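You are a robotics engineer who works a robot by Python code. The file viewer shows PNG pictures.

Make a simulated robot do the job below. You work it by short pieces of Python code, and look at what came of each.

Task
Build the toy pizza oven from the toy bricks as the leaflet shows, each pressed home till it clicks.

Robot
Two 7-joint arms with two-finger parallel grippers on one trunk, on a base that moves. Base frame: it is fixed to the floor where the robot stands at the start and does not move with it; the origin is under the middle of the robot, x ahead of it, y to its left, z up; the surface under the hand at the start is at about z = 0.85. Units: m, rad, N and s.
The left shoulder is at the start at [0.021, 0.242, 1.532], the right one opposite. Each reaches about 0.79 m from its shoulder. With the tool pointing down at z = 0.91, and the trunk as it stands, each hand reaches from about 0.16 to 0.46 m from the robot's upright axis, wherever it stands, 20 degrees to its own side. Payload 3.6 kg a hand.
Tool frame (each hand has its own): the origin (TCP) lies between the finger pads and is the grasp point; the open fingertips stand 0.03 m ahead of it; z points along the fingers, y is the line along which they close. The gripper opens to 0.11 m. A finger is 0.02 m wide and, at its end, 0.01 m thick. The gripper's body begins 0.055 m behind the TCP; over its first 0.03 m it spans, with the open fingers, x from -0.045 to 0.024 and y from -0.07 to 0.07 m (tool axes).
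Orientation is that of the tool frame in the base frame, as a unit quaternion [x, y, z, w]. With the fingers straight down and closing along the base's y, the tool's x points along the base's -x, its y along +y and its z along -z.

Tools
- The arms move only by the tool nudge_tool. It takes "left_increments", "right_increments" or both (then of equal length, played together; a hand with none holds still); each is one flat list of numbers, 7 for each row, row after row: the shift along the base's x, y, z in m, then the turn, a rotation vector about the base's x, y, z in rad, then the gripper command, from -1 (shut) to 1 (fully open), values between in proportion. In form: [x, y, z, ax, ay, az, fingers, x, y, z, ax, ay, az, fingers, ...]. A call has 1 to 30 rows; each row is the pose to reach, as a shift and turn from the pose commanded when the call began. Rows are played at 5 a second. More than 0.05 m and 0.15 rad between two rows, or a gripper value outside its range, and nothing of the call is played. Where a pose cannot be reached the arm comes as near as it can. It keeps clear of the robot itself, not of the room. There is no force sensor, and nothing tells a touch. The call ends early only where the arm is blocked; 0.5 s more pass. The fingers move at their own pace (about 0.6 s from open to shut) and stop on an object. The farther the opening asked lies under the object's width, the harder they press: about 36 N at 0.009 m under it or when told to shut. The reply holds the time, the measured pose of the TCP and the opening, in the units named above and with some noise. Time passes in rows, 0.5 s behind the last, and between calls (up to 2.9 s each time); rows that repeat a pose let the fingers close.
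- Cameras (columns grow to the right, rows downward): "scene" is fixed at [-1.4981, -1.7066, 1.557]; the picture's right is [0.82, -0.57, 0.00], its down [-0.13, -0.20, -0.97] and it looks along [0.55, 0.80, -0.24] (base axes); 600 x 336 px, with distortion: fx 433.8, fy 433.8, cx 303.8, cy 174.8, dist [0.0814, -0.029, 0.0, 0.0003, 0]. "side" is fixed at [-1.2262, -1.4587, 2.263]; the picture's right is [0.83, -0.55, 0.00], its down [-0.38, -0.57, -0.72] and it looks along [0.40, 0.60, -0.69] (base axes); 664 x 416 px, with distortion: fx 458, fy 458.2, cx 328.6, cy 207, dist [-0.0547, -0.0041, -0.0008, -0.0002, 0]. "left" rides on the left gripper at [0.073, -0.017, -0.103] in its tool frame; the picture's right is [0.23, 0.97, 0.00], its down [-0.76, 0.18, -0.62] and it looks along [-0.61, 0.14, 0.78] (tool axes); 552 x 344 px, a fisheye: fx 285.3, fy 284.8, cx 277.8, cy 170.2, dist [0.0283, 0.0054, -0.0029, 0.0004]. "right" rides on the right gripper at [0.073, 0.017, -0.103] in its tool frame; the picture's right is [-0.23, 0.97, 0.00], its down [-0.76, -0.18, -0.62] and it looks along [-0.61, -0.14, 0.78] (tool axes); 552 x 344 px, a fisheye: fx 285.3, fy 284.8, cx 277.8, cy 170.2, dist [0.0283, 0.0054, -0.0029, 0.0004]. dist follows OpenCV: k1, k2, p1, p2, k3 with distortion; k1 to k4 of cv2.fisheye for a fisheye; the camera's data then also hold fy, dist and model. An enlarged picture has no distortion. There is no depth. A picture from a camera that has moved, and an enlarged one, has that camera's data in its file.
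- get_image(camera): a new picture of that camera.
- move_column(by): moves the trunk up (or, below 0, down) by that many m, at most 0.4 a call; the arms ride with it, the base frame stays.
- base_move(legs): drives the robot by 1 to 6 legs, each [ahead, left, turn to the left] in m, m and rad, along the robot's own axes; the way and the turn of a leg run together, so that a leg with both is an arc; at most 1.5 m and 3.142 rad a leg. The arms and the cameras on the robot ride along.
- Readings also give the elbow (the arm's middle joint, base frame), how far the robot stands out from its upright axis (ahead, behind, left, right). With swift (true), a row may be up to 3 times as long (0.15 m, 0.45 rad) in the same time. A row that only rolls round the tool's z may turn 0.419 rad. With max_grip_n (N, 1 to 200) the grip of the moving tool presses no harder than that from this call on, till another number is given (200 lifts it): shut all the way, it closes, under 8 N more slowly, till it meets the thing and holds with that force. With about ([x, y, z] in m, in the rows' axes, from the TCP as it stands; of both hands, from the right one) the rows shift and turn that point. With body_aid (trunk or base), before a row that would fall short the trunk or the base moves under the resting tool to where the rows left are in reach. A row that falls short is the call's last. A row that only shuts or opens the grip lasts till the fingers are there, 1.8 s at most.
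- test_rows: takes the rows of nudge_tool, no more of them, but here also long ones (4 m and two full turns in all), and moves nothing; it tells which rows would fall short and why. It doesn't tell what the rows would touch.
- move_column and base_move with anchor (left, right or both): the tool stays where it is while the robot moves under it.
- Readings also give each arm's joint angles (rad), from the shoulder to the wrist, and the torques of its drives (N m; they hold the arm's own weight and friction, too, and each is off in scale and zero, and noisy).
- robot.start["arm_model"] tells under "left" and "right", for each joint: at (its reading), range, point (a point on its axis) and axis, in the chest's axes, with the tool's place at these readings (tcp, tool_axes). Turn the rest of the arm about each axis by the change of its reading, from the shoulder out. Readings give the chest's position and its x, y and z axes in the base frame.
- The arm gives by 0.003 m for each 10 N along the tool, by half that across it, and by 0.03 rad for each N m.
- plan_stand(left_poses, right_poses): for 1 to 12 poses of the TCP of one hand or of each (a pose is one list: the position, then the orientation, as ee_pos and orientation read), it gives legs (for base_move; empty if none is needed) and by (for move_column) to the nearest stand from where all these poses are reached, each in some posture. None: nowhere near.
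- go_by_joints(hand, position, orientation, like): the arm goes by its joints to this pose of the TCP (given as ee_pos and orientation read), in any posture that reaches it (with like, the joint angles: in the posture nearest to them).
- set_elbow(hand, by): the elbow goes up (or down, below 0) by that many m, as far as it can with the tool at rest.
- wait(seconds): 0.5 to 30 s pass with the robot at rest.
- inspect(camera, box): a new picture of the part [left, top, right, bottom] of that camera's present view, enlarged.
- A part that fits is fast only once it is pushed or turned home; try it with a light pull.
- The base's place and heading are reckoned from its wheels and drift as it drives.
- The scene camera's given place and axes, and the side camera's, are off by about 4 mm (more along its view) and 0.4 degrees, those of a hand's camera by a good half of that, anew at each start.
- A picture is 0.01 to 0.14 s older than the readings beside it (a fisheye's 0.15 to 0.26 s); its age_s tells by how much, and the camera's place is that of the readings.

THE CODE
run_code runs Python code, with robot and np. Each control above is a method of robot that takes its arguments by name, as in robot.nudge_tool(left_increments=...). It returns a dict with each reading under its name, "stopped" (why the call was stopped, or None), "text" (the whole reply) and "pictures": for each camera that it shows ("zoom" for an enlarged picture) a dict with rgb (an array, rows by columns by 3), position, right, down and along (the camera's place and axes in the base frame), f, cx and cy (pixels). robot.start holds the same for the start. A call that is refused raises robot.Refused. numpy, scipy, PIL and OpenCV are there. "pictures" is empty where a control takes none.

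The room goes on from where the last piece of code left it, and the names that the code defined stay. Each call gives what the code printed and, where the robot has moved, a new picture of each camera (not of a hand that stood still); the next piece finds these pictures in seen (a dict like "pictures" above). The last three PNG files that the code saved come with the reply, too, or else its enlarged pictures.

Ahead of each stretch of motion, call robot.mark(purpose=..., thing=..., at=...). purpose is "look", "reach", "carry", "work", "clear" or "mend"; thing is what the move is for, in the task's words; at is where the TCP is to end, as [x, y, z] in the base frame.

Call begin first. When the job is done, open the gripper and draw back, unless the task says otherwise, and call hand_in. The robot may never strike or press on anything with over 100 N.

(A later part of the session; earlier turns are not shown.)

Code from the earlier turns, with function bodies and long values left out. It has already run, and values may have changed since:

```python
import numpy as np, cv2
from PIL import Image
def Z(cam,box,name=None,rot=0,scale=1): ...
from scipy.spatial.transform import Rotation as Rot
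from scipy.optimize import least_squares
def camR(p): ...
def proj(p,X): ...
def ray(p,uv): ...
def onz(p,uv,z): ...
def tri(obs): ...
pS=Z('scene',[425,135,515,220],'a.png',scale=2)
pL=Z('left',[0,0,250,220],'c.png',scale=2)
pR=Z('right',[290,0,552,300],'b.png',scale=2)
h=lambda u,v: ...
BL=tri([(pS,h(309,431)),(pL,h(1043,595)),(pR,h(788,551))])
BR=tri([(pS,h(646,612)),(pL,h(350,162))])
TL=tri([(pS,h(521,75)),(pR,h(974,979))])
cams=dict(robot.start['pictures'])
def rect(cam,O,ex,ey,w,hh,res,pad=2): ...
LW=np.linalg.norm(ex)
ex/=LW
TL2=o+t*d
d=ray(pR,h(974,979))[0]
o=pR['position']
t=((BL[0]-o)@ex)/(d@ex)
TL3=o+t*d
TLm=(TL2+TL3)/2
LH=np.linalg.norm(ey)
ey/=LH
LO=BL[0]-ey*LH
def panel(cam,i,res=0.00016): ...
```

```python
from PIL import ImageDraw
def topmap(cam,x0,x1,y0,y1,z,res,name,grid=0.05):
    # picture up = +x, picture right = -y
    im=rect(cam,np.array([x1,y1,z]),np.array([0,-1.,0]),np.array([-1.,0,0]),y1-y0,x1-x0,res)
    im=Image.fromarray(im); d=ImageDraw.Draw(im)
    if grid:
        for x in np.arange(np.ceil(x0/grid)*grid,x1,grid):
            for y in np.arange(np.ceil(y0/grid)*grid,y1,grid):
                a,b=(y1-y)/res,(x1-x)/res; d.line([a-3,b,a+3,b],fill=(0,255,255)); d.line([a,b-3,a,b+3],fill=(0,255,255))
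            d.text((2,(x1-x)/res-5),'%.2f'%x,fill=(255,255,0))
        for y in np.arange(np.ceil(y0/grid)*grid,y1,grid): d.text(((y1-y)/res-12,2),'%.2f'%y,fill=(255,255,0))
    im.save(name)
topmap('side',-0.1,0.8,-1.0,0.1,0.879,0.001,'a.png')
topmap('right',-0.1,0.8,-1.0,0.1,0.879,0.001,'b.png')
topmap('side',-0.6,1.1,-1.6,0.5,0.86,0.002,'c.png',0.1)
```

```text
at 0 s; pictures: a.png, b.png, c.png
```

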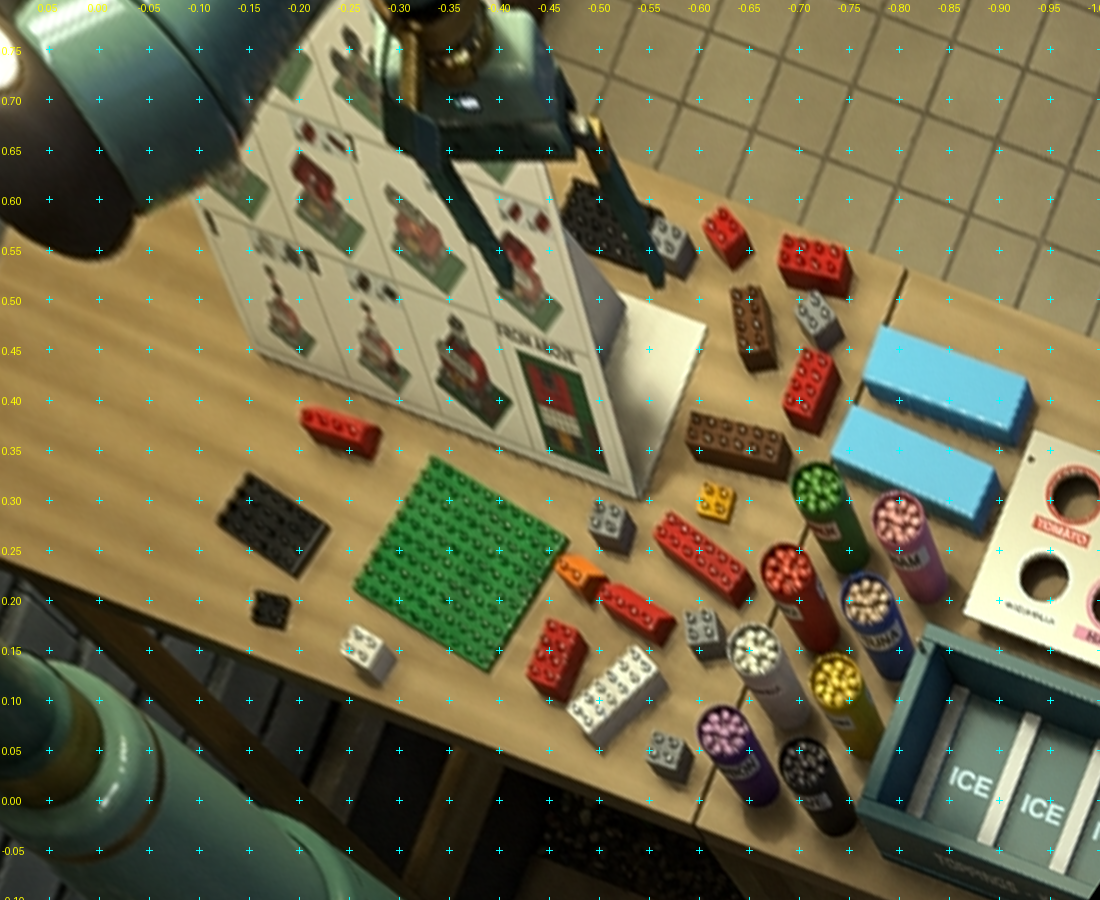

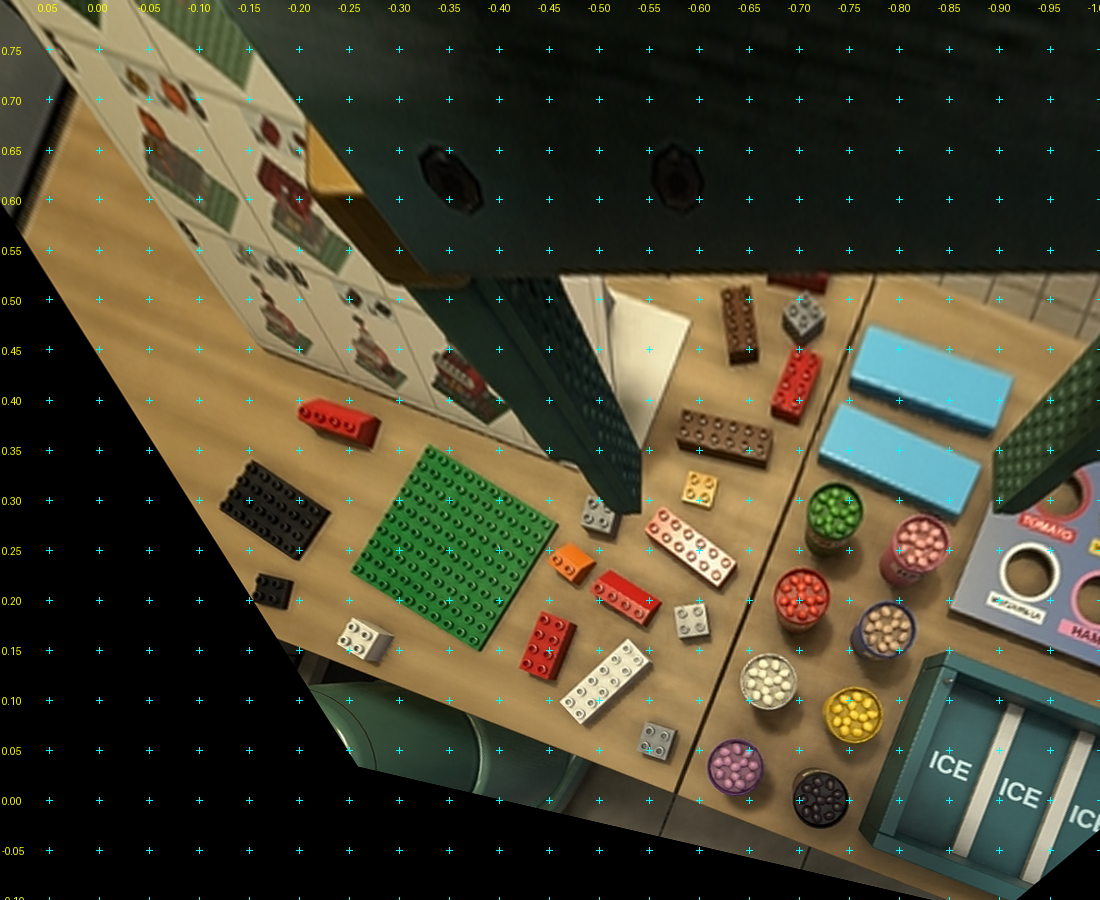

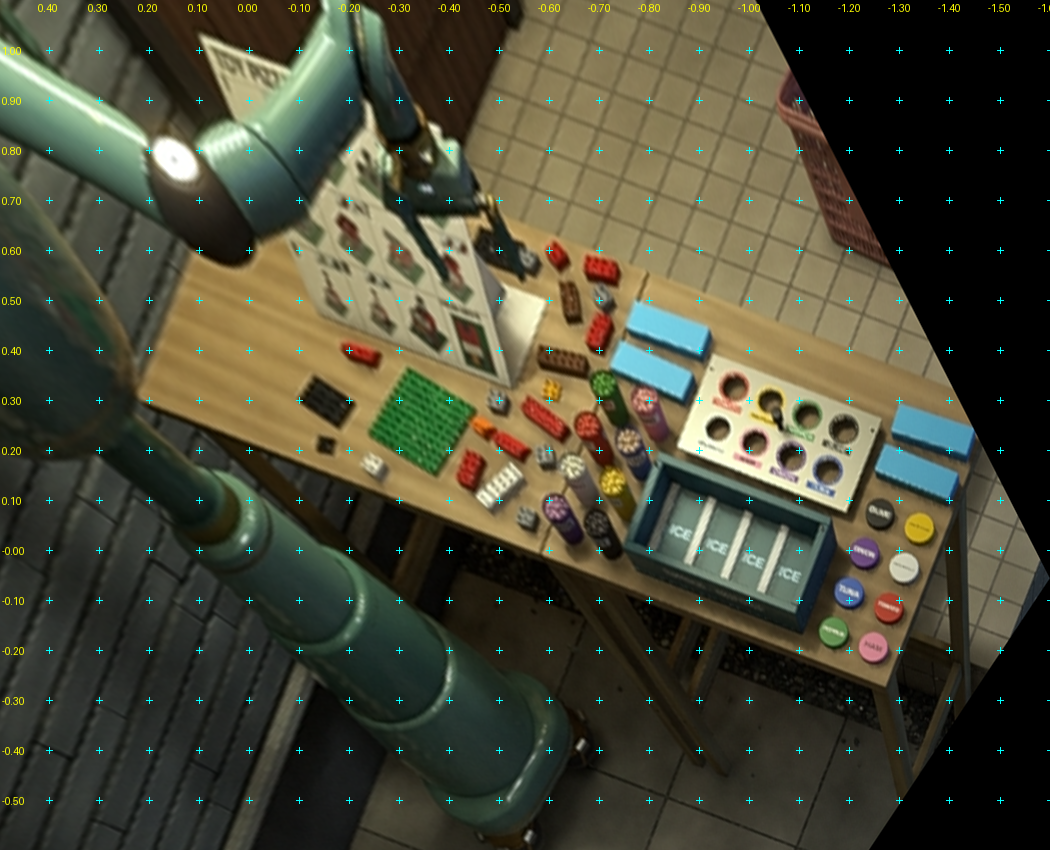

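```python
p1=Z('side',[480,150,580,215],'a.png',scale=2)
p2=Z('side',[310,100,560,340],'b.png',scale=2)
p3=Z('scene',[290,150,520,336],'c.png',scale=2)
```

```text
at 0 s; pictures: a.png, b.png, c.png
```

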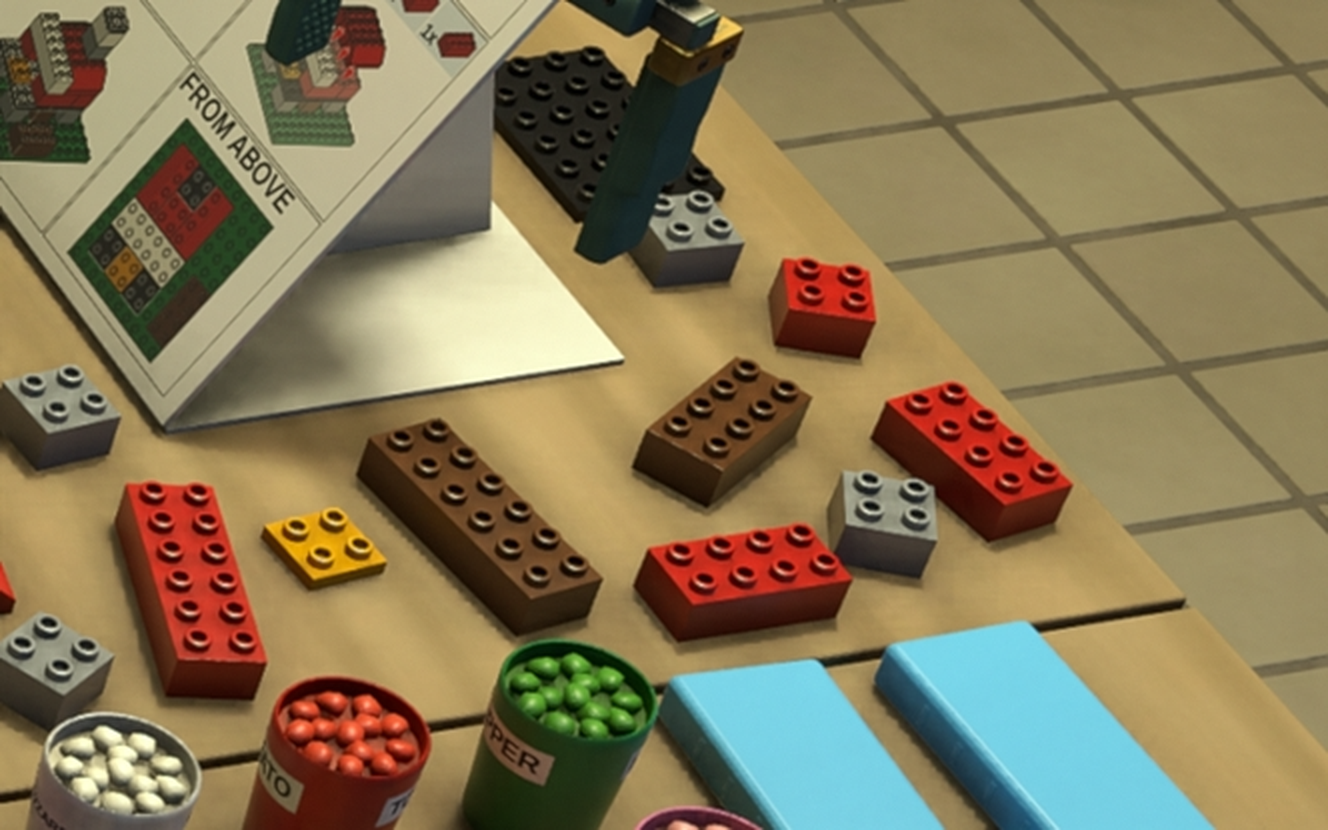

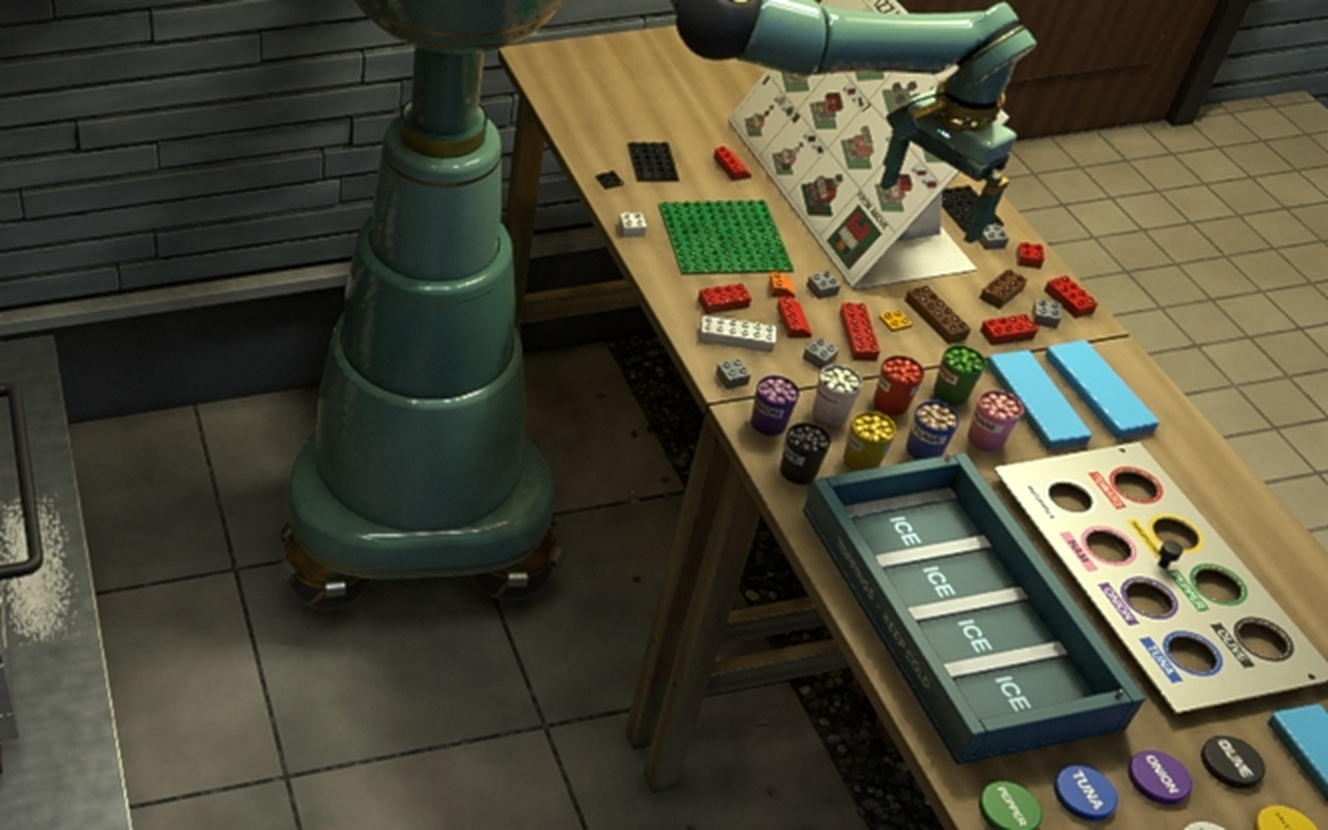

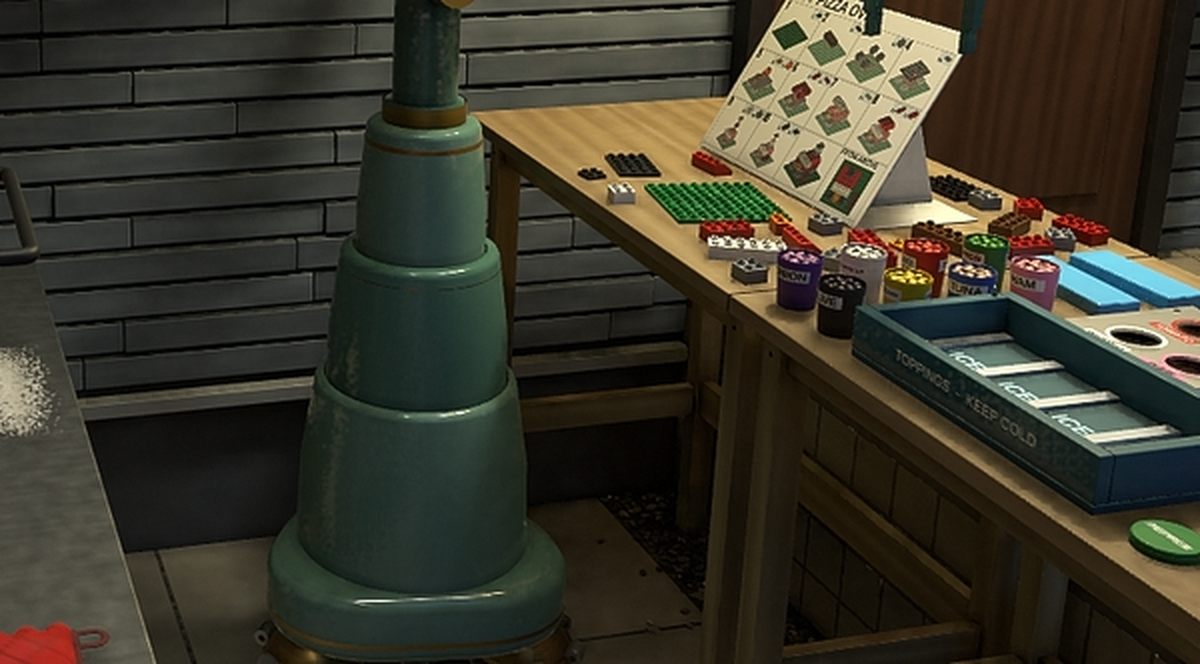

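```python
def zoom_at(cam,X,half,name=None,scale=1,rot=0):
    uv=proj(cams[cam],np.asarray(X)); H,W=cams[cam]['rgb'].shape[:2]
    box=[max(0,uv[0]-half),max(0,uv[1]-half),min(W,uv[0]+half),min(H,uv[1]+half)]
    return Z(cam,box,name,rot,scale)
p=zoom_at('right',[0.23,-0.50,0.87],45,'a.png',2); print(p['f'],p['rgb'].shape)
p=zoom_at('left',[0.39,-0.22,0.87],25,'b.png',2); print(p['f'],p['rgb'].shape)
p=Z('scene',[465,110,530,170],'c.png',scale=2); print(p['f'])
```

```text
1199.6 (552, 552, 3)
2059.2 (552, 552, 3)
2428.6
at 0 s; pictures: a.png, b.png, c.png
```

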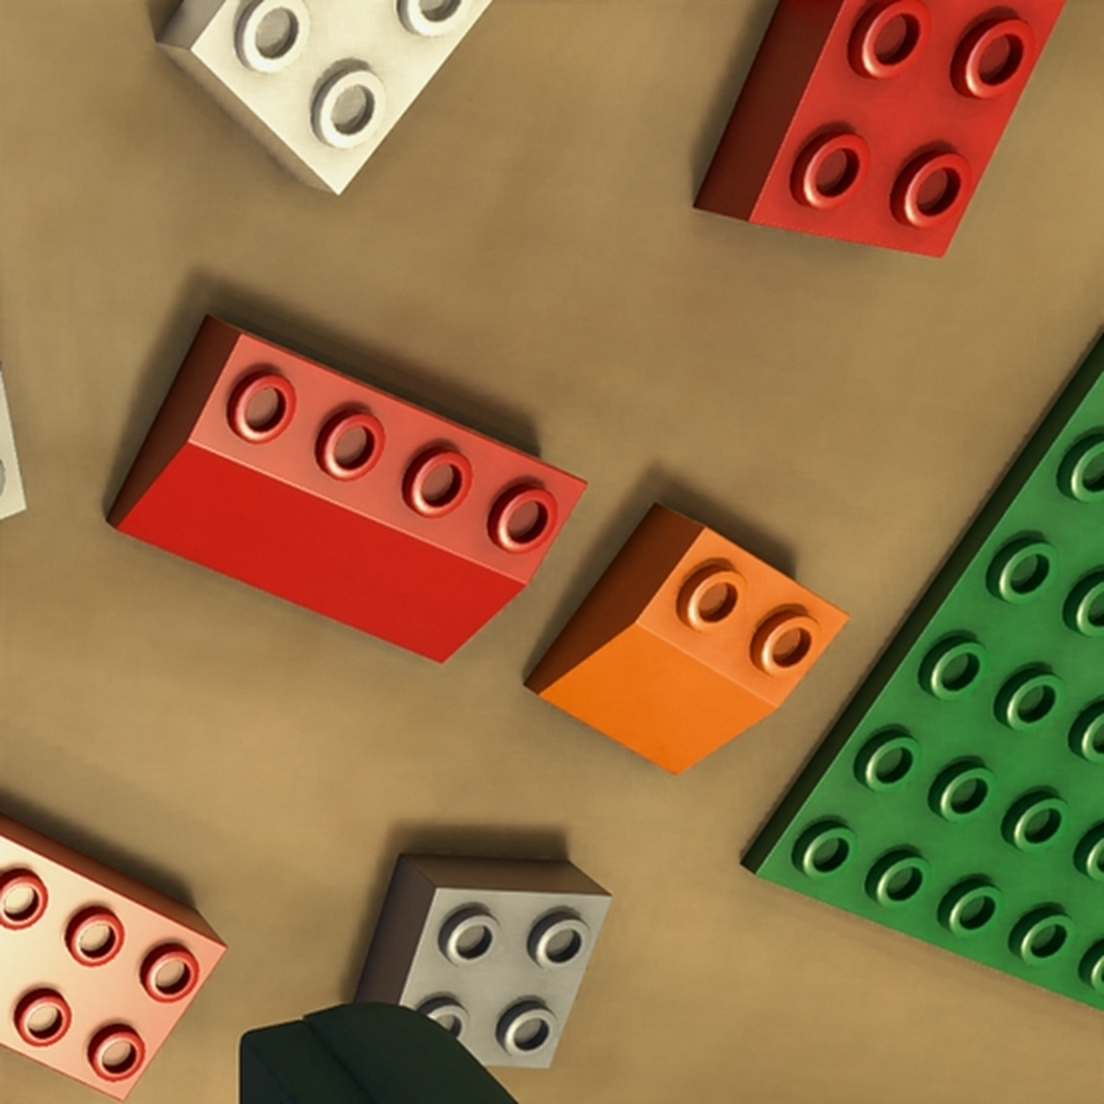

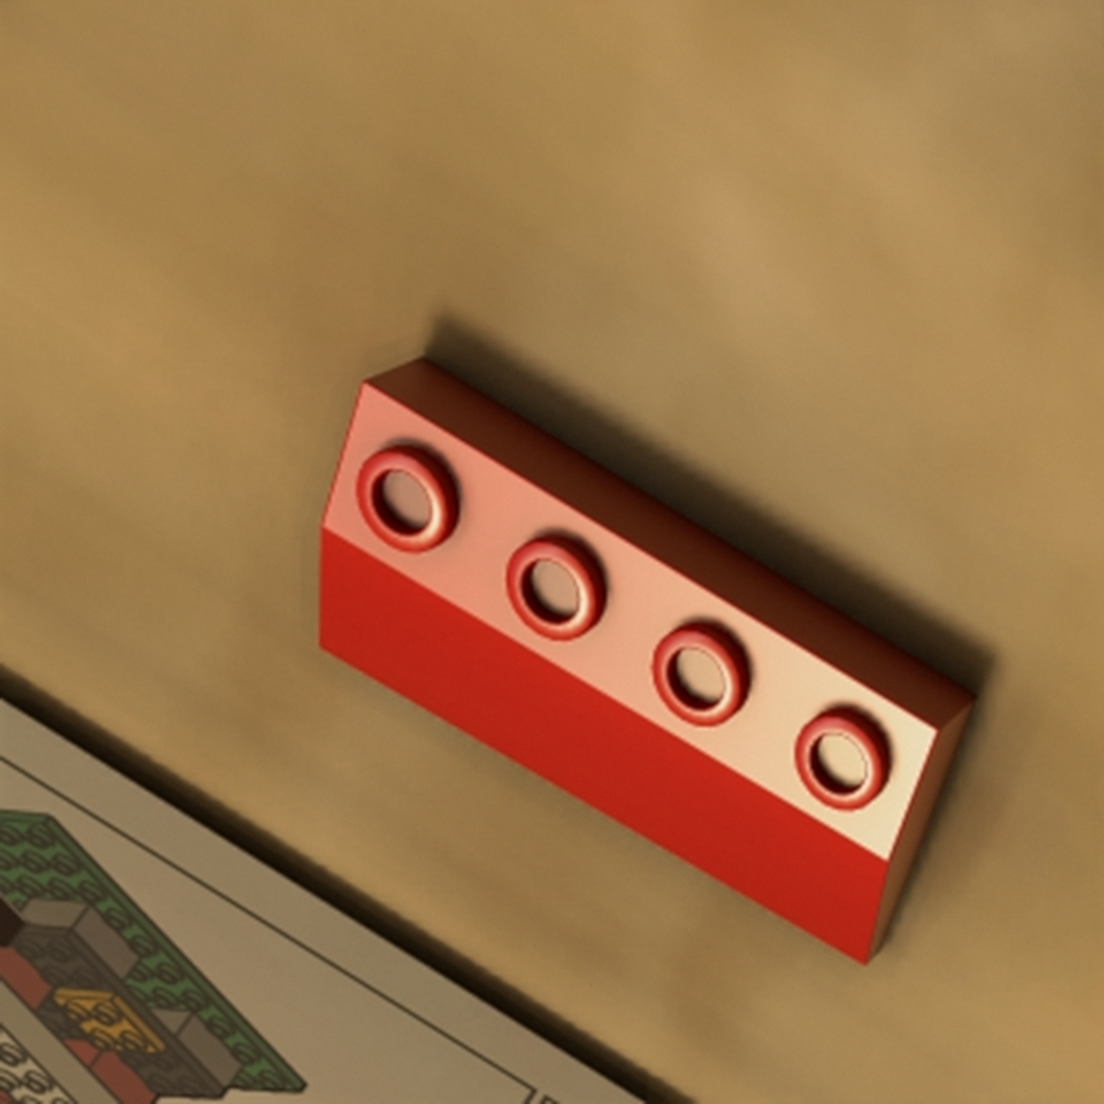

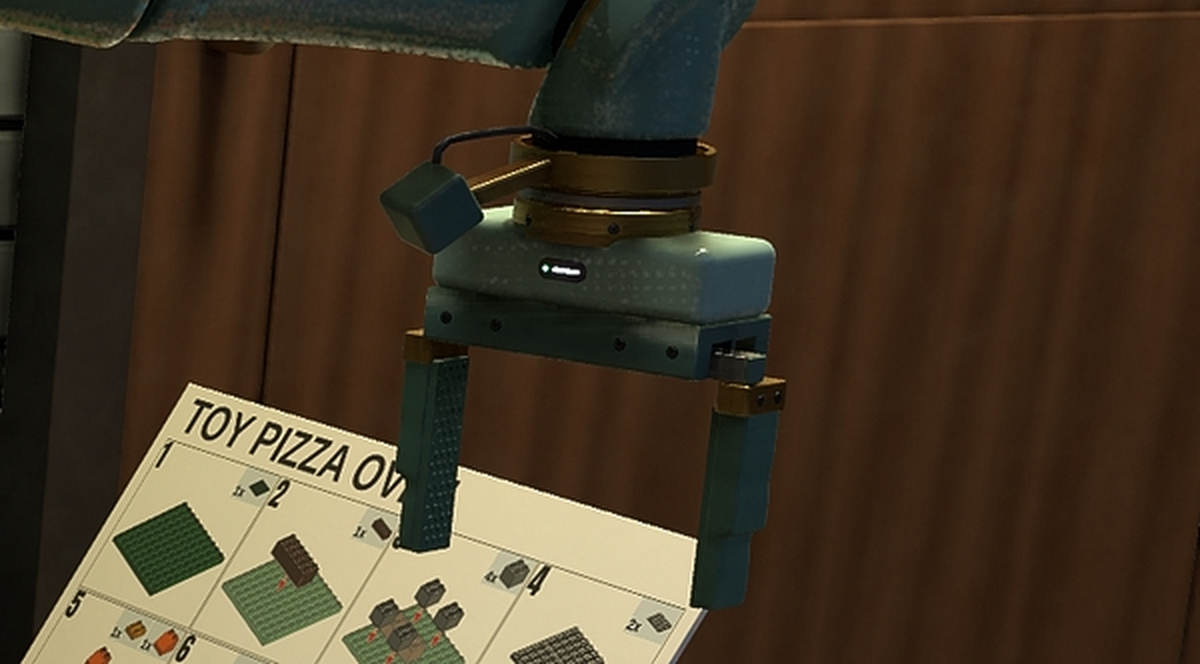

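```python
from scipy.ndimage import map_coordinates, gaussian_filter
DIM=dict(P=0.016,H=0.0192,Hp=0.0048,Hb=0.0048,hl=0.004,g=0.0001,rs=0.0047,hs=0.0034)
def Tm(p,R=None):
    T=np.eye(4); T[:3,3]=p
    if R is not None: T[:3,:3]=R
    return T
def Rz(a): return Rot.from_rotvec([0,0,a]).as_matrix()
def ap(T,X): return np.asarray(X)@T[:3,:3].T+T[:3,3]
def height(kind,D=None):
    D=D or DIM; return {'b':D['H'],'s':D['H'],'p':D['Hp'],'B':D['Hb']}[kind]
def geom(sh,D=None):
    D=D or DIM; kind,nx,ny=sh; P=D['P']; a=nx*P/2-D['g']; b=ny*P/2-D['g']; H=height(kind,D)
    prof=[(-b,0),(b,0),(b,H),(0,H),(-b,D['hl'])] if kind=='s' else [(-b,0),(b,0),(b,H),(-b,H)]
    prof=np.array(prof); n=len(prof); N=[];dd=[]
    for i in range(n):
        e=prof[(i+1)%n]-prof[i]; v=np.array([0,e[1],-e[0]])/np.linalg.norm(e); N.append(v); dd.append(v[1:]@prof[i])
    N+= [np.array([1.,0,0]),np.array([-1.,0,0])]; dd+=[a,a]
    E=[]
    for i in range(n):
        j=(i+1)%n
        E.append(([-a,*prof[i]],[a,*prof[i]],(i-1)%n,i))
        E.append(([a,*prof[i]],[a,*prof[j]],i,n)); E.append(([-a,*prof[i]],[-a,*prof[j]],i,n+1))
    S=[((i+.5-nx/2)*P,(j+.5-ny/2)*P,H) for i in range(nx) for j in range(ny) if not(kind=='s' and j==0)]
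    return dict(N=np.array(N),d=np.array(dd),E=E,S=np.array(S))
def boxsolid(lo,hi):
    return dict(N=np.vstack([np.eye(3),-np.eye(3)]),d=np.r_[hi,-np.asarray(lo)],S=np.zeros((0,3)))
def hit(G,T,X,c,margin=0.0,studm=0.0004):
    Ti=np.linalg.inv(T); x=ap(Ti,X); cc=ap(Ti,c); v=cc-x; L=np.linalg.norm(v,axis=1); v=v/L[:,None]
    num=G['d']+margin-x@G['N'].T; den=v@G['N'].T
    with np.errstate(divide='ignore',invalid='ignore'): t=num/den
    t0=np.where(den<0,t,-1e9).max(1); t1=np.where(den>0,t,1e9).min(1)
    h=(np.minimum(t1,L)>np.maximum(t0,0)+1e-5)
    if len(G['S']):
        z0=G['S'][0,2]
        for zz in (z0+0.0005,z0+DIM['hs']/2,z0+DIM['hs']+0.0003):
            tt=(zz-x[:,2])/v[:,2]; q=x[:,:2]+v[:,:2]*tt[:,None]
            dm=np.linalg.norm(q[:,None]-G['S'][None,:,:2],axis=2).min(1)
            h|=(tt>1e-4)&(dm<DIM['rs']+studm)
    return h
def handsolids(Tt,w):
    o=[]
    for s in(1,-1):
        for lo,hi in(([-.0115,w/2-.0005,0.0],[.0115,w/2+.0115,.0315]),([-.0125,w/2-.0005,-.056],[.0125,w/2+.018,.008])):
            lo=np.array(lo);hi=np.array(hi)
            if s<0: lo[1],hi[1]=-hi[1],-lo[1]
            o.append((boxsolid(lo,hi),Tt))
    o.append((boxsolid([-.045,-.07,-.11],[.024,.07,-.053]),Tt))
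    return o
def samples(sh,step,D=None,counts=None):
    G=geom(sh,D); G0=geom(sh,DIM0); X=[];Dv=[];F=[]
    for (a,b,f1,f2),(a0,b0,_,_) in zip(G['E'],G0['E']):
        a=np.array(a);b=np.array(b); n=max(2,int(np.linalg.norm(np.array(a0)-b0)/step))
        for t in (np.arange(n)+1)/(n+1): X.append(a+(b-a)*t); Dv.append((b-a)/np.linalg.norm(b-a)); F.append((f1,f2))
    return np.array(X),np.array(Dv),np.array(F),G
DIM0=dict(DIM)
def visible(p,sh,T,occ,step,D=None,bottom=True):
    X,Dv,F,G=samples(sh,step,D); c=np.asarray(p['position']); cl=ap(np.linalg.inv(T),c)
    ff=(G['N']@cl-G['d'])/np.linalg.norm(cl)
    vis=(ff[F[:,0]]>0.02)|(ff[F[:,1]]>0.02)
    vis&=~((np.abs(ff[F[:,0]])<0.05)|(np.abs(ff[F[:,1]])<0.05))
    if not bottom: vis&=X[:,2]>1e-6
    W=ap(T,X); vis&=~hit(G,T,W,c,-0.0001)
    for Go,To in occ:
        if vis.any(): vis[vis]&=~hit(Go,To,W[vis],c,Go.get('m',0.0))
    vis&=((W-c)@np.asarray(p['along']))>0.01
    uv=proj(p,W); Hh,Ww=p['rgb'].shape[:2]
    vis&=(uv[:,0]>4)&(uv[:,0]<Ww-5)&(uv[:,1]>4)&(uv[:,1]<Hh-5)
    return vis,X,Dv
def prep(p):
    if 'sm' not in p: p['sm']=gaussian_filter(np.sqrt(p['rgb'].astype(float)+4)*12,(0.8,0.8,0))
    return p['sm']
def search(p,W,Dw,rng):
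    uv=proj(p,W); t=proj(p,W+Dw*1e-4)-uv; t/=np.linalg.norm(t,axis=1,keepdims=True); n=np.stack([-t[:,1],t[:,0]],1)
    s=np.arange(-rng-1,rng+1.01,0.5); im=prep(p); prof=0
    for o in(-2,-1,0,1,2):
        q=uv[:,None]+n[:,None]*s[None,:,None]+t[:,None]*o
        prof=prof+np.stack([map_coordinates(im[...,k],[q[...,1],q[...,0]],order=1,mode='nearest') for k in range(3)],-1)/5
    g=np.linalg.norm(prof[:,2:]-prof[:,:-2],axis=-1); s=s[1:-1]
    gw=g*np.exp(-0.5*(s/(rng*0.9))**2); i=np.clip(gw.argmax(1),1,len(s)-2); r=np.arange(len(i))
    a,b,c=g[r,i-1],g[r,i],g[r,i+1]; off=np.clip(0.5*(a-c)/np.minimum(a-2*b+c,-1e-6),-1,1)*0.5
    ok=(b>=a)&(b>=c)
    return uv+n*(s[i]+off)[:,None],n,np.where(ok,np.clip((b-1.5)/6,0,1),0)
def overlay(p,items,name=None,occ=(),scale=2,studs=True):
    im=Image.fromarray(p['rgb']); im=im.resize((im.width*scale,im.height*scale),Image.BICUBIC); d=ImageDraw.Draw(im)
    for sh,T in items:
        oc=list(occ)+[(geom(s2),T2) for s2,T2 in items if T2 is not T]
        vis,X,Dv=visible(p,sh,T,oc,0.0015)
        for u in (proj(p,ap(T,X[vis]))+.5)*scale-.5: d.ellipse([u[0]-1,u[1]-1,u[0]+1,u[1]+1],fill=(0,255,255))
        if studs:
            S=geom(sh)['S']+[0,0,DIM['hs']]; W=ap(T,S); v=np.ones(len(W),bool)
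            for Go,To in oc: v&=~hit(Go,To,W,np.asarray(p['position']))
            for s in S[v]:
                an=np.linspace(0,6.283,13)[:-1]; C=s+np.stack([np.cos(an),np.sin(an),0*an],1)*DIM['rs']*0.82
                for u in (proj(p,ap(T,C))+.5)*scale-.5: d.rectangle([u[0]-.5,u[1]-.5,u[0]+.5,u[1]+.5],fill=(255,0,255))
    if name: im.save(name)
    return im
def fit(x0,model,rngs=(12,8,5,3,2),prior=None,step=0.002,verbose=False):
    # model(x) -> list of (pic, shape, T, occluders, dims, bottom)
    x=np.array(x0,float)
    for rng in rngs:
        data=[]
        for p,sh,T,occ,D,bot in model(x):
            vis,X,Dv=visible(p,sh,T,occ,step,D,bot)
            if vis.sum()==0: data.append(None); continue
            q,n,w=search(p,ap(T,X[vis]),Dv[vis]@T[:3,:3].T,rng); data.append((vis,X[vis],q,n,w))
        def res(x):
            R=[]
            for (p,sh,T,occ,D,bot),dt in zip(model(x),data):
                if dt is None: continue
                vis,X,q,n,w=dt
                if D is not None: X=samples(sh,step,D)[0][vis]
                R.append(((proj(p,ap(T,X))-q)*n).sum(1)*w)
            return np.concatenate(R)
        fs=max(0.5,rng/5)
        def res2(x):
            r=res(x); r=np.sign(r)*fs*np.sqrt(np.log1p((r/fs)**2))
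            return np.r_[r,prior(x)] if prior else r
        sol=least_squares(res2,x,x_scale='jac',max_nfev=15); x=sol.x
    r=res(x); w=np.concatenate([d[4] for d in data if d is not None]); g=w>0.3
    info=dict(n=len(r),good=int((g&(np.abs(r)<1.0)).sum()),med=float(np.median(np.abs(r[g]))))
    try: info['sd']=np.sqrt(np.diag(np.linalg.inv(sol.jac.T@sol.jac)))*0.5
    except Exception: pass
    return x,info
def pose(r,side): return Tm(r[side+'_ee_pos'],Rot.from_quat(r[side+'_orientation']).as_matrix())
S0=robot.start
hs_={s:handsolids(pose(S0,s),0.11) for s in('left','right')}
# first the plate, in each hand camera alone
pR1=Z('right',[425,0,530,110]); pL1=Z('left',[55,0,160,40]); pL1=pL
ca=np.array([[906,102],[768,363],[470,104]]); cb=np.array([[804,232],[577,478],[393,406],[591,118]])
for z in(0.85,0.855,0.86,0.865):
    a=onz(pL,(ca+.5)/2-.5,z); b=onz(pR,(cb+.5)/2-.5,z)
    print(z,np.round(a[:,:2],4).tolist(),np.round(b[:,:2],4).tolist(),np.linalg.norm(np.diff(a,axis=0),axis=1),np.linalg.norm(np.diff(b,axis=0),axis=1))
```

```text
0.85 [[0.2368, -0.2271], [0.3755, -0.312], [0.2903, -0.4512]] [[0.2373, -0.2216], [0.3736, -0.3044], [0.2886, -0.4423], [0.1529, -0.3591]] [0.16263558 0.16324442] [0.15945445 0.16198923 0.15921697]
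0.855 [[0.2371, -0.2256], [0.3745, -0.3097], [0.2901, -0.4477]] [[0.2357, -0.2266], [0.3705, -0.3084], [0.2864, -0.4447], [0.1522, -0.3625]] [0.16109138 0.16169444] [0.15765879 0.16016503 0.15742399]
0.86 [[0.2375, -0.2242], [0.3735, -0.3075], [0.29, -0.4441]] [[0.2341, -0.2315], [0.3673, -0.3124], [0.2842, -0.4472], [0.1515, -0.3659]] [0.15954718 0.16014445] [0.15586313 0.15834083 0.15563101]
0.865 [[0.2378, -0.2227], [0.3726, -0.3052], [0.2898, -0.4405]] [[0.2324, -0.2364], [0.3641, -0.3164], [0.282, -0.4496], [0.1508, -0.3692]] [0.15800297 0.15859447] [0.15406747 0.15651662 0.15383802]
at 0 s; pictures: 035_zoom.png, 036_zoom.png
```

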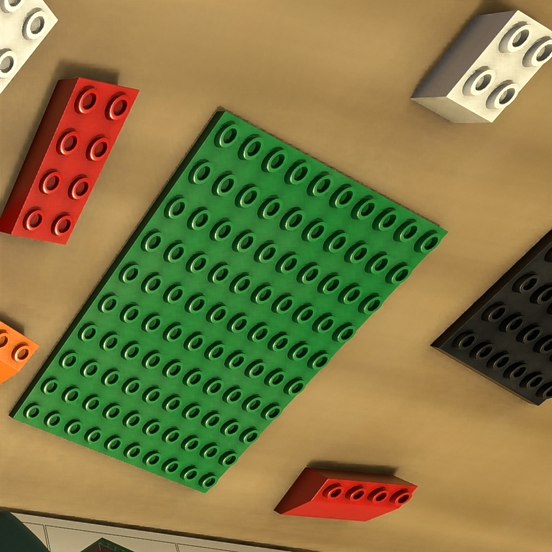

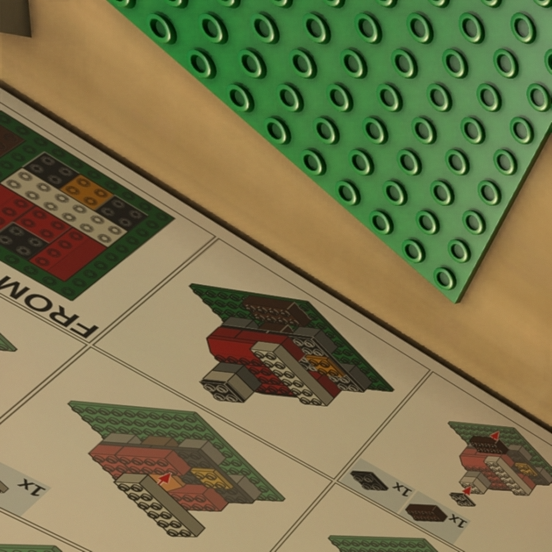

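```python
ZT=0.85
def frommap(cam,col,row,z):
    X=np.array([0.8-row/1000,0.1-col/1000,0.879]); c=cams[cam]['position']; return c+(X-c)*(z-c[2])/(0.879-c[2])
def ang(a,b): return np.arctan2(-(b[0]-a[0]),-(b[1]-a[1]))
init={ # name: shape, camera, centre in map, height of that point, yaw
'black1':(('p',6,4),'right',(274.5,508.5),.005,ang((250,459),(330,512))),
'blackS':(('p',2,2),'right',(273,591),.005,ang((258,573),(294,579))),
'white22':(('b',2,2),'right',(358,635),.019,ang((351,617),(380,632))),
'redA':(('b',4,2),'right',(544,645),.019,ang((553,616),(534,675))),
'white26':(('b',6,2),'right',(604,682),.019,ang((640,650),(570,712))),
'orange':(('s',2,2),'right',(569,561),.019,ang((575,580),(552,566))+np.pi),
'slopeB':(('s',4,2),'right',(624,598),.019,ang((645,622),(593,593))+np.pi),
'greyA':(('b',2,2),'right',(598,513),.019,ang((585,495),(615,501))),
'greyB':(('b',2,2),'right',(692,621),.019,ang((675,607),(705,603))),
'greyC':(('b',2,2),'right',(656,741),.019,ang((644,722),(674,729))),
'red26':(('b',6,2),'right',(691,546),.019,ang((655,520),(728,577))),
'yellow':(('p',2,2),'right',(700,489),.005,ang((687,471),(718,476))),
'brown26':(('b',6,2),'right',(725,433),.019,ang((680,425),(771,442))),
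'redB':(('b',4,2),'right',(796,381),.019,ang((808,352),(787,410))),
'brown24':(('b',4,2),'right',(739,320),.019,ang((736,290),(743,350))),
'greyD':(('b',2,2),'right',(803,312),.019,ang((805,291),(825,314))),
'slopeA':(('s',4,2),'right',(338,416),.019,ang((300,412),(362,430))),
}
PC={}
for n,(sh,cam,(c,r),z,yaw) in init.items():
    X=frommap(cam,c,r,ZT+z); PC[n]=dict(sh=sh,T=Tm([X[0],X[1],ZT],Rz(yaw)))
PC['plate']=dict(sh=('B',10,10),T=Tm([0.2613,-0.3355,ZT],Rz(np.radians(-121.6))))
def yawof(T): return np.arctan2(T[1,0],T[0,0])
def zoom_on(cam,items,pad=4):
    P=np.vstack([ap(T,np.array([e[0] for e in geom(sh)['E']]+[e[1] for e in geom(sh)['E']])) for sh,T in items])
    uv=proj(cams[cam],P); H,W=cams[cam]['rgb'].shape[:2]
    return Z(cam,[max(0,uv[:,0].min()-pad),max(0,uv[:,1].min()-pad),min(W,uv[:,0].max()+pad+1),min(H,uv[:,1].max()+pad+1)])
def fit_flat(n,p,occ=(),rngs=(20,12,8,5,3,2)):
    sh=PC[n]['sh'];T=PC[n]['T']
    oc=list(occ)+[(geom(q['sh']),q['T']) for m,q in PC.items() if m!=n and np.linalg.norm(q['T'][:3,3]-T[:3,3])<0.1]
    x,info=fit([T[0,3],T[1,3],yawof(T)],lambda x:[(p,sh,Tm([x[0],x[1],T[2,3]],Rz(x[2])),oc,None,True)],rngs)
    return Tm([x[0],x[1],T[2,3]],Rz(x[2])),info
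pics0={}; tiles=[]
for n in PC:
    p=zoom_on('right',[(PC[n]['sh'],PC[n]['T'])],8); pics0[n]=p
    T,info=fit_flat(n,p,hs_['right']); PC[n]['T']=T
    print(n,np.round(T[:2,3],4),round(np.degrees(yawof(T)),1),info['n'],info['good'],round(info['med'],2),p['f'])
    tiles.append(np.array(overlay(p,[(PC[n]['sh'],T)],occ=hs_['right'],scale=1).resize((400,400))))
def sheet(tiles,nc,name):
    t=list(tiles)+[np.zeros_like(tiles[0])]*(-len(tiles)%nc)
    Image.fromarray(np.vstack([np.hstack(t[i:i+nc]) for i in range(0,len(t),nc)])).save(name)
sheet(tiles[:9],3,'a.png'); sheet(tiles[9:],3,'b.png')
```

```text
black1 [ 0.3021 -0.1442] -123.9 208 107 0.27 1324.3
Traceback (most recent call last):
  File "code12", line 37, in fit_flat
    x,info=fit([T[0,3],T[1,3],yawof(T)],lambda x:[(p,sh,Tm([x[0],x[1],T[2,3]],Rz(x[2])),oc,None,True)],rngs)
           ~~~^^^^^^^^^^^^^^^^^^^^^^^^^^^^^^^^^^^^^^^^^^^^^^^^^^^^^^^^^^^^^^^^^^^^^^^^^^^^^^^^^^^^^^^^^^^^^^
  File "code11", line 119, in fit
    sol=least_squares(res2,x,x_scale='jac',max_nfev=15); x=sol.x
  File "code11", line 117, in res2
    r=res(x); r=np.sign(r)*fs*np.sqrt(np.log1p((r/fs)**2))
  File "code11", line 114, in res
    return np.concatenate(R)
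           ~~~~~~~~~~~~~~^^^
ValueError: need at least one array to concatenate
at 0 s; pictures: 037_zoom.png, 038_zoom.png
```

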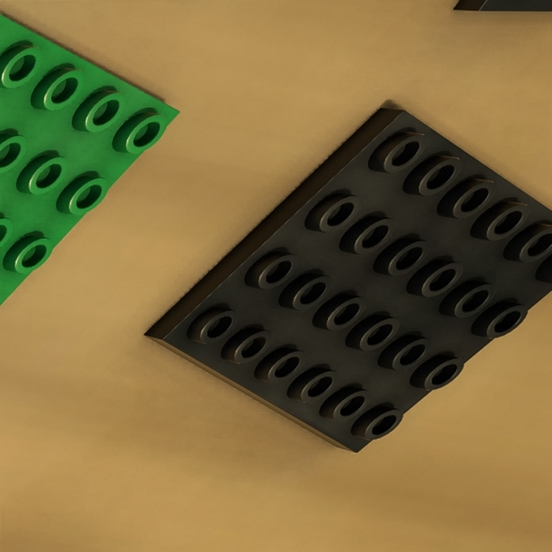

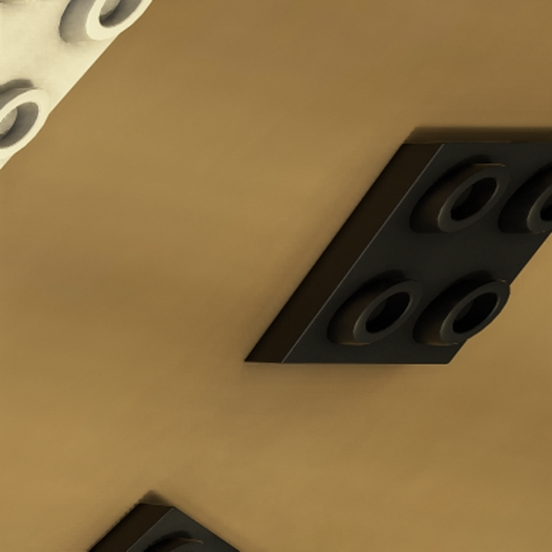

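```python
def grads(p,sig):
    key='g%.1f'%sig
    if key not in p:
        im=np.sqrt(p['rgb'].astype(float)+4)*12
        p[key]=(gaussian_filter(im,(sig,sig,0),order=(0,1,0))*sig*2.5,gaussian_filter(im,(sig,sig,0),order=(1,0,0))*sig*2.5)
    return p[key]
def coarse(p,sh,T,occ,span=0.005,aspan=8,dz=(0,),step=0.001,astep=2,bottom=True):
    vis,X,Dv=visible(p,sh,T,occ,0.003,None,bottom); X=X[vis];Dv=Dv[vis]
    ppm=p['f']/np.abs((T[:3,3]-p['position'])@p['along'])
    sig=round(max(1.0,ppm*step*0.5),1); gx,gy=grads(p,sig); Hh,Ww=gx.shape[:2]
    g=np.arange(-span,span+1e-9,step); sh_=np.array([(a,b,c) for a in g for b in g for c in dz]); best=(-1,None)
    for da in np.radians(np.arange(-aspan,aspan+.01,astep)):
        R=Rz(da)@T[:3,:3]; W=X@R.T+T[:3,3]
        t=proj(p,W+Dv@R.T*1e-4)-proj(p,W); t/=np.linalg.norm(t,axis=1,keepdims=True)
        uv=np.round(proj(p,W[None]+sh_[:,None])).astype(int); u=np.clip(uv[...,0],0,Ww-1); v=np.clip(uv[...,1],0,Hh-1)
        gn=np.linalg.norm(-gx[v,u]*t[None,:,1,None]+gy[v,u]*t[None,:,0,None],axis=-1)
        gt=np.linalg.norm(gx[v,u]*t[None,:,0,None]+gy[v,u]*t[None,:,1,None],axis=-1)
        sc=np.sqrt(np.clip(gn-gt,0,60)).mean(1); i=sc.argmax()
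        if sc[i]>best[0]: best=(sc[i],Tm(T[:3,3]+sh_[i],R))
    return best[1]
def near(n,T): return [(geom(q['sh']),q['T']) for m,q in PC.items() if m!=n and np.linalg.norm(q['T'][:3,3]-T[:3,3])<0.12]
def fit_flat(n,p,occ=(),span=0.006,aspan=10,T=None):
    sh=PC[n]['sh']; T=PC[n]['T'] if T is None else T
    oc=list(occ)+near(n,T)
    if span: T=coarse(p,sh,T,oc,span,aspan)
    ppm=p['f']/np.abs((T[:3,3]-p['position'])@p['along'])
    x0=np.array([T[0,3],T[1,3],yawof(T)])
    x,info=fit(x0,lambda x:[(p,sh,Tm([x[0],x[1],T[2,3]],Rz(x[2])),oc,None,True)],(max(4,round(ppm*0.0015)),max(3,round(ppm*0.0008)),3,2),prior=lambda x:(x-x0)/[.002,.002,.05])
    return Tm([x[0],x[1],T[2,3]],Rz(x[2])),info
pics0={}; tiles=[]
for n in PC:
    p=zoom_on('right',[(PC[n]['sh'],PC[n]['T'])],12); pics0[n]=p
    try:
        T,info=fit_flat(n,p,hs_['right']); PC[n]['T']=T
        print(n,np.round(T[:2,3],4),round(np.degrees(yawof(T)),1),info['n'],info['good'],round(info['med'],2),p['f'])
    except Exception as e: print(n,e)
    tiles.append(np.array(overlay(p,[(PC[n]['sh'],PC[n]['T'])],occ=hs_['right'],scale=1).resize((400,400))))
def sheet(tiles,nc,name):
    t=list(tiles)+[np.zeros_like(tiles[0])]*(-len(tiles)%nc)
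    Image.fromarray(np.vstack([np.hstack(t[i:i+nc]) for i in range(0,len(t),nc)])).save(name)
sheet(tiles[:9],3,'a.png'); sheet(tiles[9:],3,'b.png')
```

```text
black1 [ 0.3022 -0.1441] -123.9 215 110 0.31 1185.7
blackS [ 0.2158 -0.1418] -103.2 36 15 0.02 1569.9
white22 [ 0.1633 -0.2474] -120.9 112 58 0.19 1080.0
redA [ 0.1567 -0.4383] 158.5 76 49 0.17 1692.5
white26 [ 0.1191 -0.4999] 133.2 127 66 0.38 1354.8
orange [ 0.2447 -0.4631] -128.1 64 31 0.05 2052.3
slopeB [ 0.2083 -0.5197] -122.1 120 49 0.02 1685.6
greyA [ 0.2916 -0.494 ] -105.7 92 51 0.06 2059.2
greyB [ 0.1823 -0.5889] -81.9 117 44 0.14 2059.2
Traceback (most recent call last):
  File "code13", line 33, in <module>
    p=zoom_on('right',[(PC[n]['sh'],PC[n]['T'])],12); pics0[n]=p
  File "code12", line 33, in zoom_on
    return Z(cam,[max(0,uv[:,0].min()-pad),max(0,uv[:,1].min()-pad),min(W,uv[:,0].max()+pad+1),min(H,uv[:,1].max()+pad+1)])
  File "code2", line 3, in Z
    r=robot.inspect(camera=cam,box=[int(b) for b in box])
Refused: -34 is not a number from 0 to 344
at 0 s; pictures: 045_zoom.png, 046_zoom.png, 047_zoom.png
```

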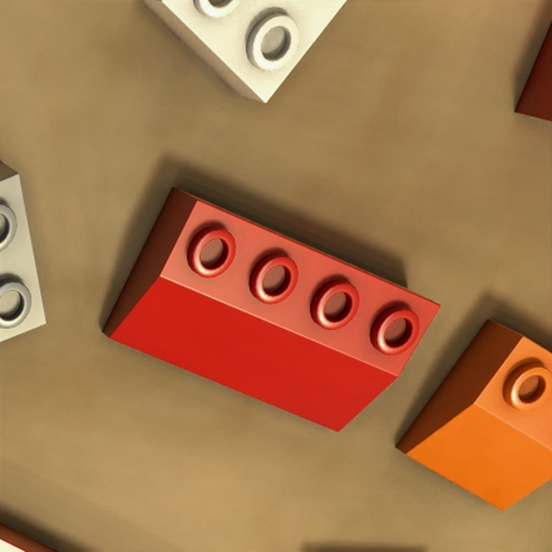

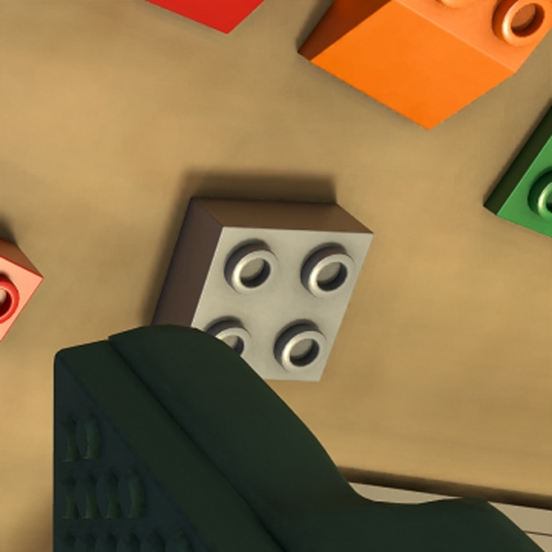

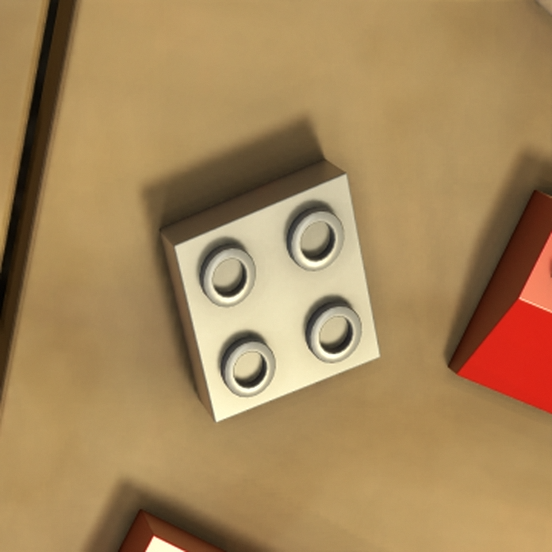

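```python
pW=Z('right',[280,0,420,30])
for n in list(PC)[9:]:
    p=pW if n=='greyC' else zoom_on('right',[(PC[n]['sh'],PC[n]['T'])],12); pics0[n]=p
    try:
        T,info=fit_flat(n,p,hs_['right']); PC[n]['T']=T
        print(n,np.round(T[:2,3],4),round(np.degrees(yawof(T)),1),info['n'],info['good'],round(info['med'],2),p['f'])
    except Exception as e: print(n,e)
    tiles.append(np.array(overlay(p,[(PC[n]['sh'],PC[n]['T'])],occ=hs_['right'],scale=1).resize((400,400))))
def sheet(tiles,nc,name):
    t=list(tiles)+[np.zeros_like(tiles[0])]*(-len(tiles)%nc)
    Image.fromarray(np.vstack([np.hstack(t[i:i+nc]) for i in range(0,len(t),nc)])).save(name)
sheet(tiles[:9],3,'a.png'); sheet(tiles[9:],3,'b.png')
```

```text
code13:19: RuntimeWarning: Mean of empty slice.
  sc=np.sqrt(np.clip(gn-gt,0,60)).mean(1); i=sc.argmax()
numpy/_core/_methods.py:136: RuntimeWarning: invalid value encountered in divide
  ret = um.true_divide(
greyC 'NoneType' object is not subscriptable
red26 [ 0.2587 -0.5879] -127.3 213 111 0.37 1546.3
yellow [ 0.3239 -0.5962] -105.5 96 39 0.15 2059.2
brown26 [ 0.3736 -0.6228] -103.5 213 98 0.37 1857.9
redB [ 0.4284 -0.6971] 158.3 161 72 0.18 2059.2
brown24 [ 0.4922 -0.6382] -172.1 73 51 0.27 2059.2
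greyD [ 0.4977 -0.7047] -140.6 113 69 0.3 2059.2
slopeA [ 0.3856 -0.2308] -108.0 182 34 0.05 1382.0
plate [ 0.2616 -0.3351] -121.7 369 199 0.12 587.5
at 0 s; pictures: a.png, b.png
```

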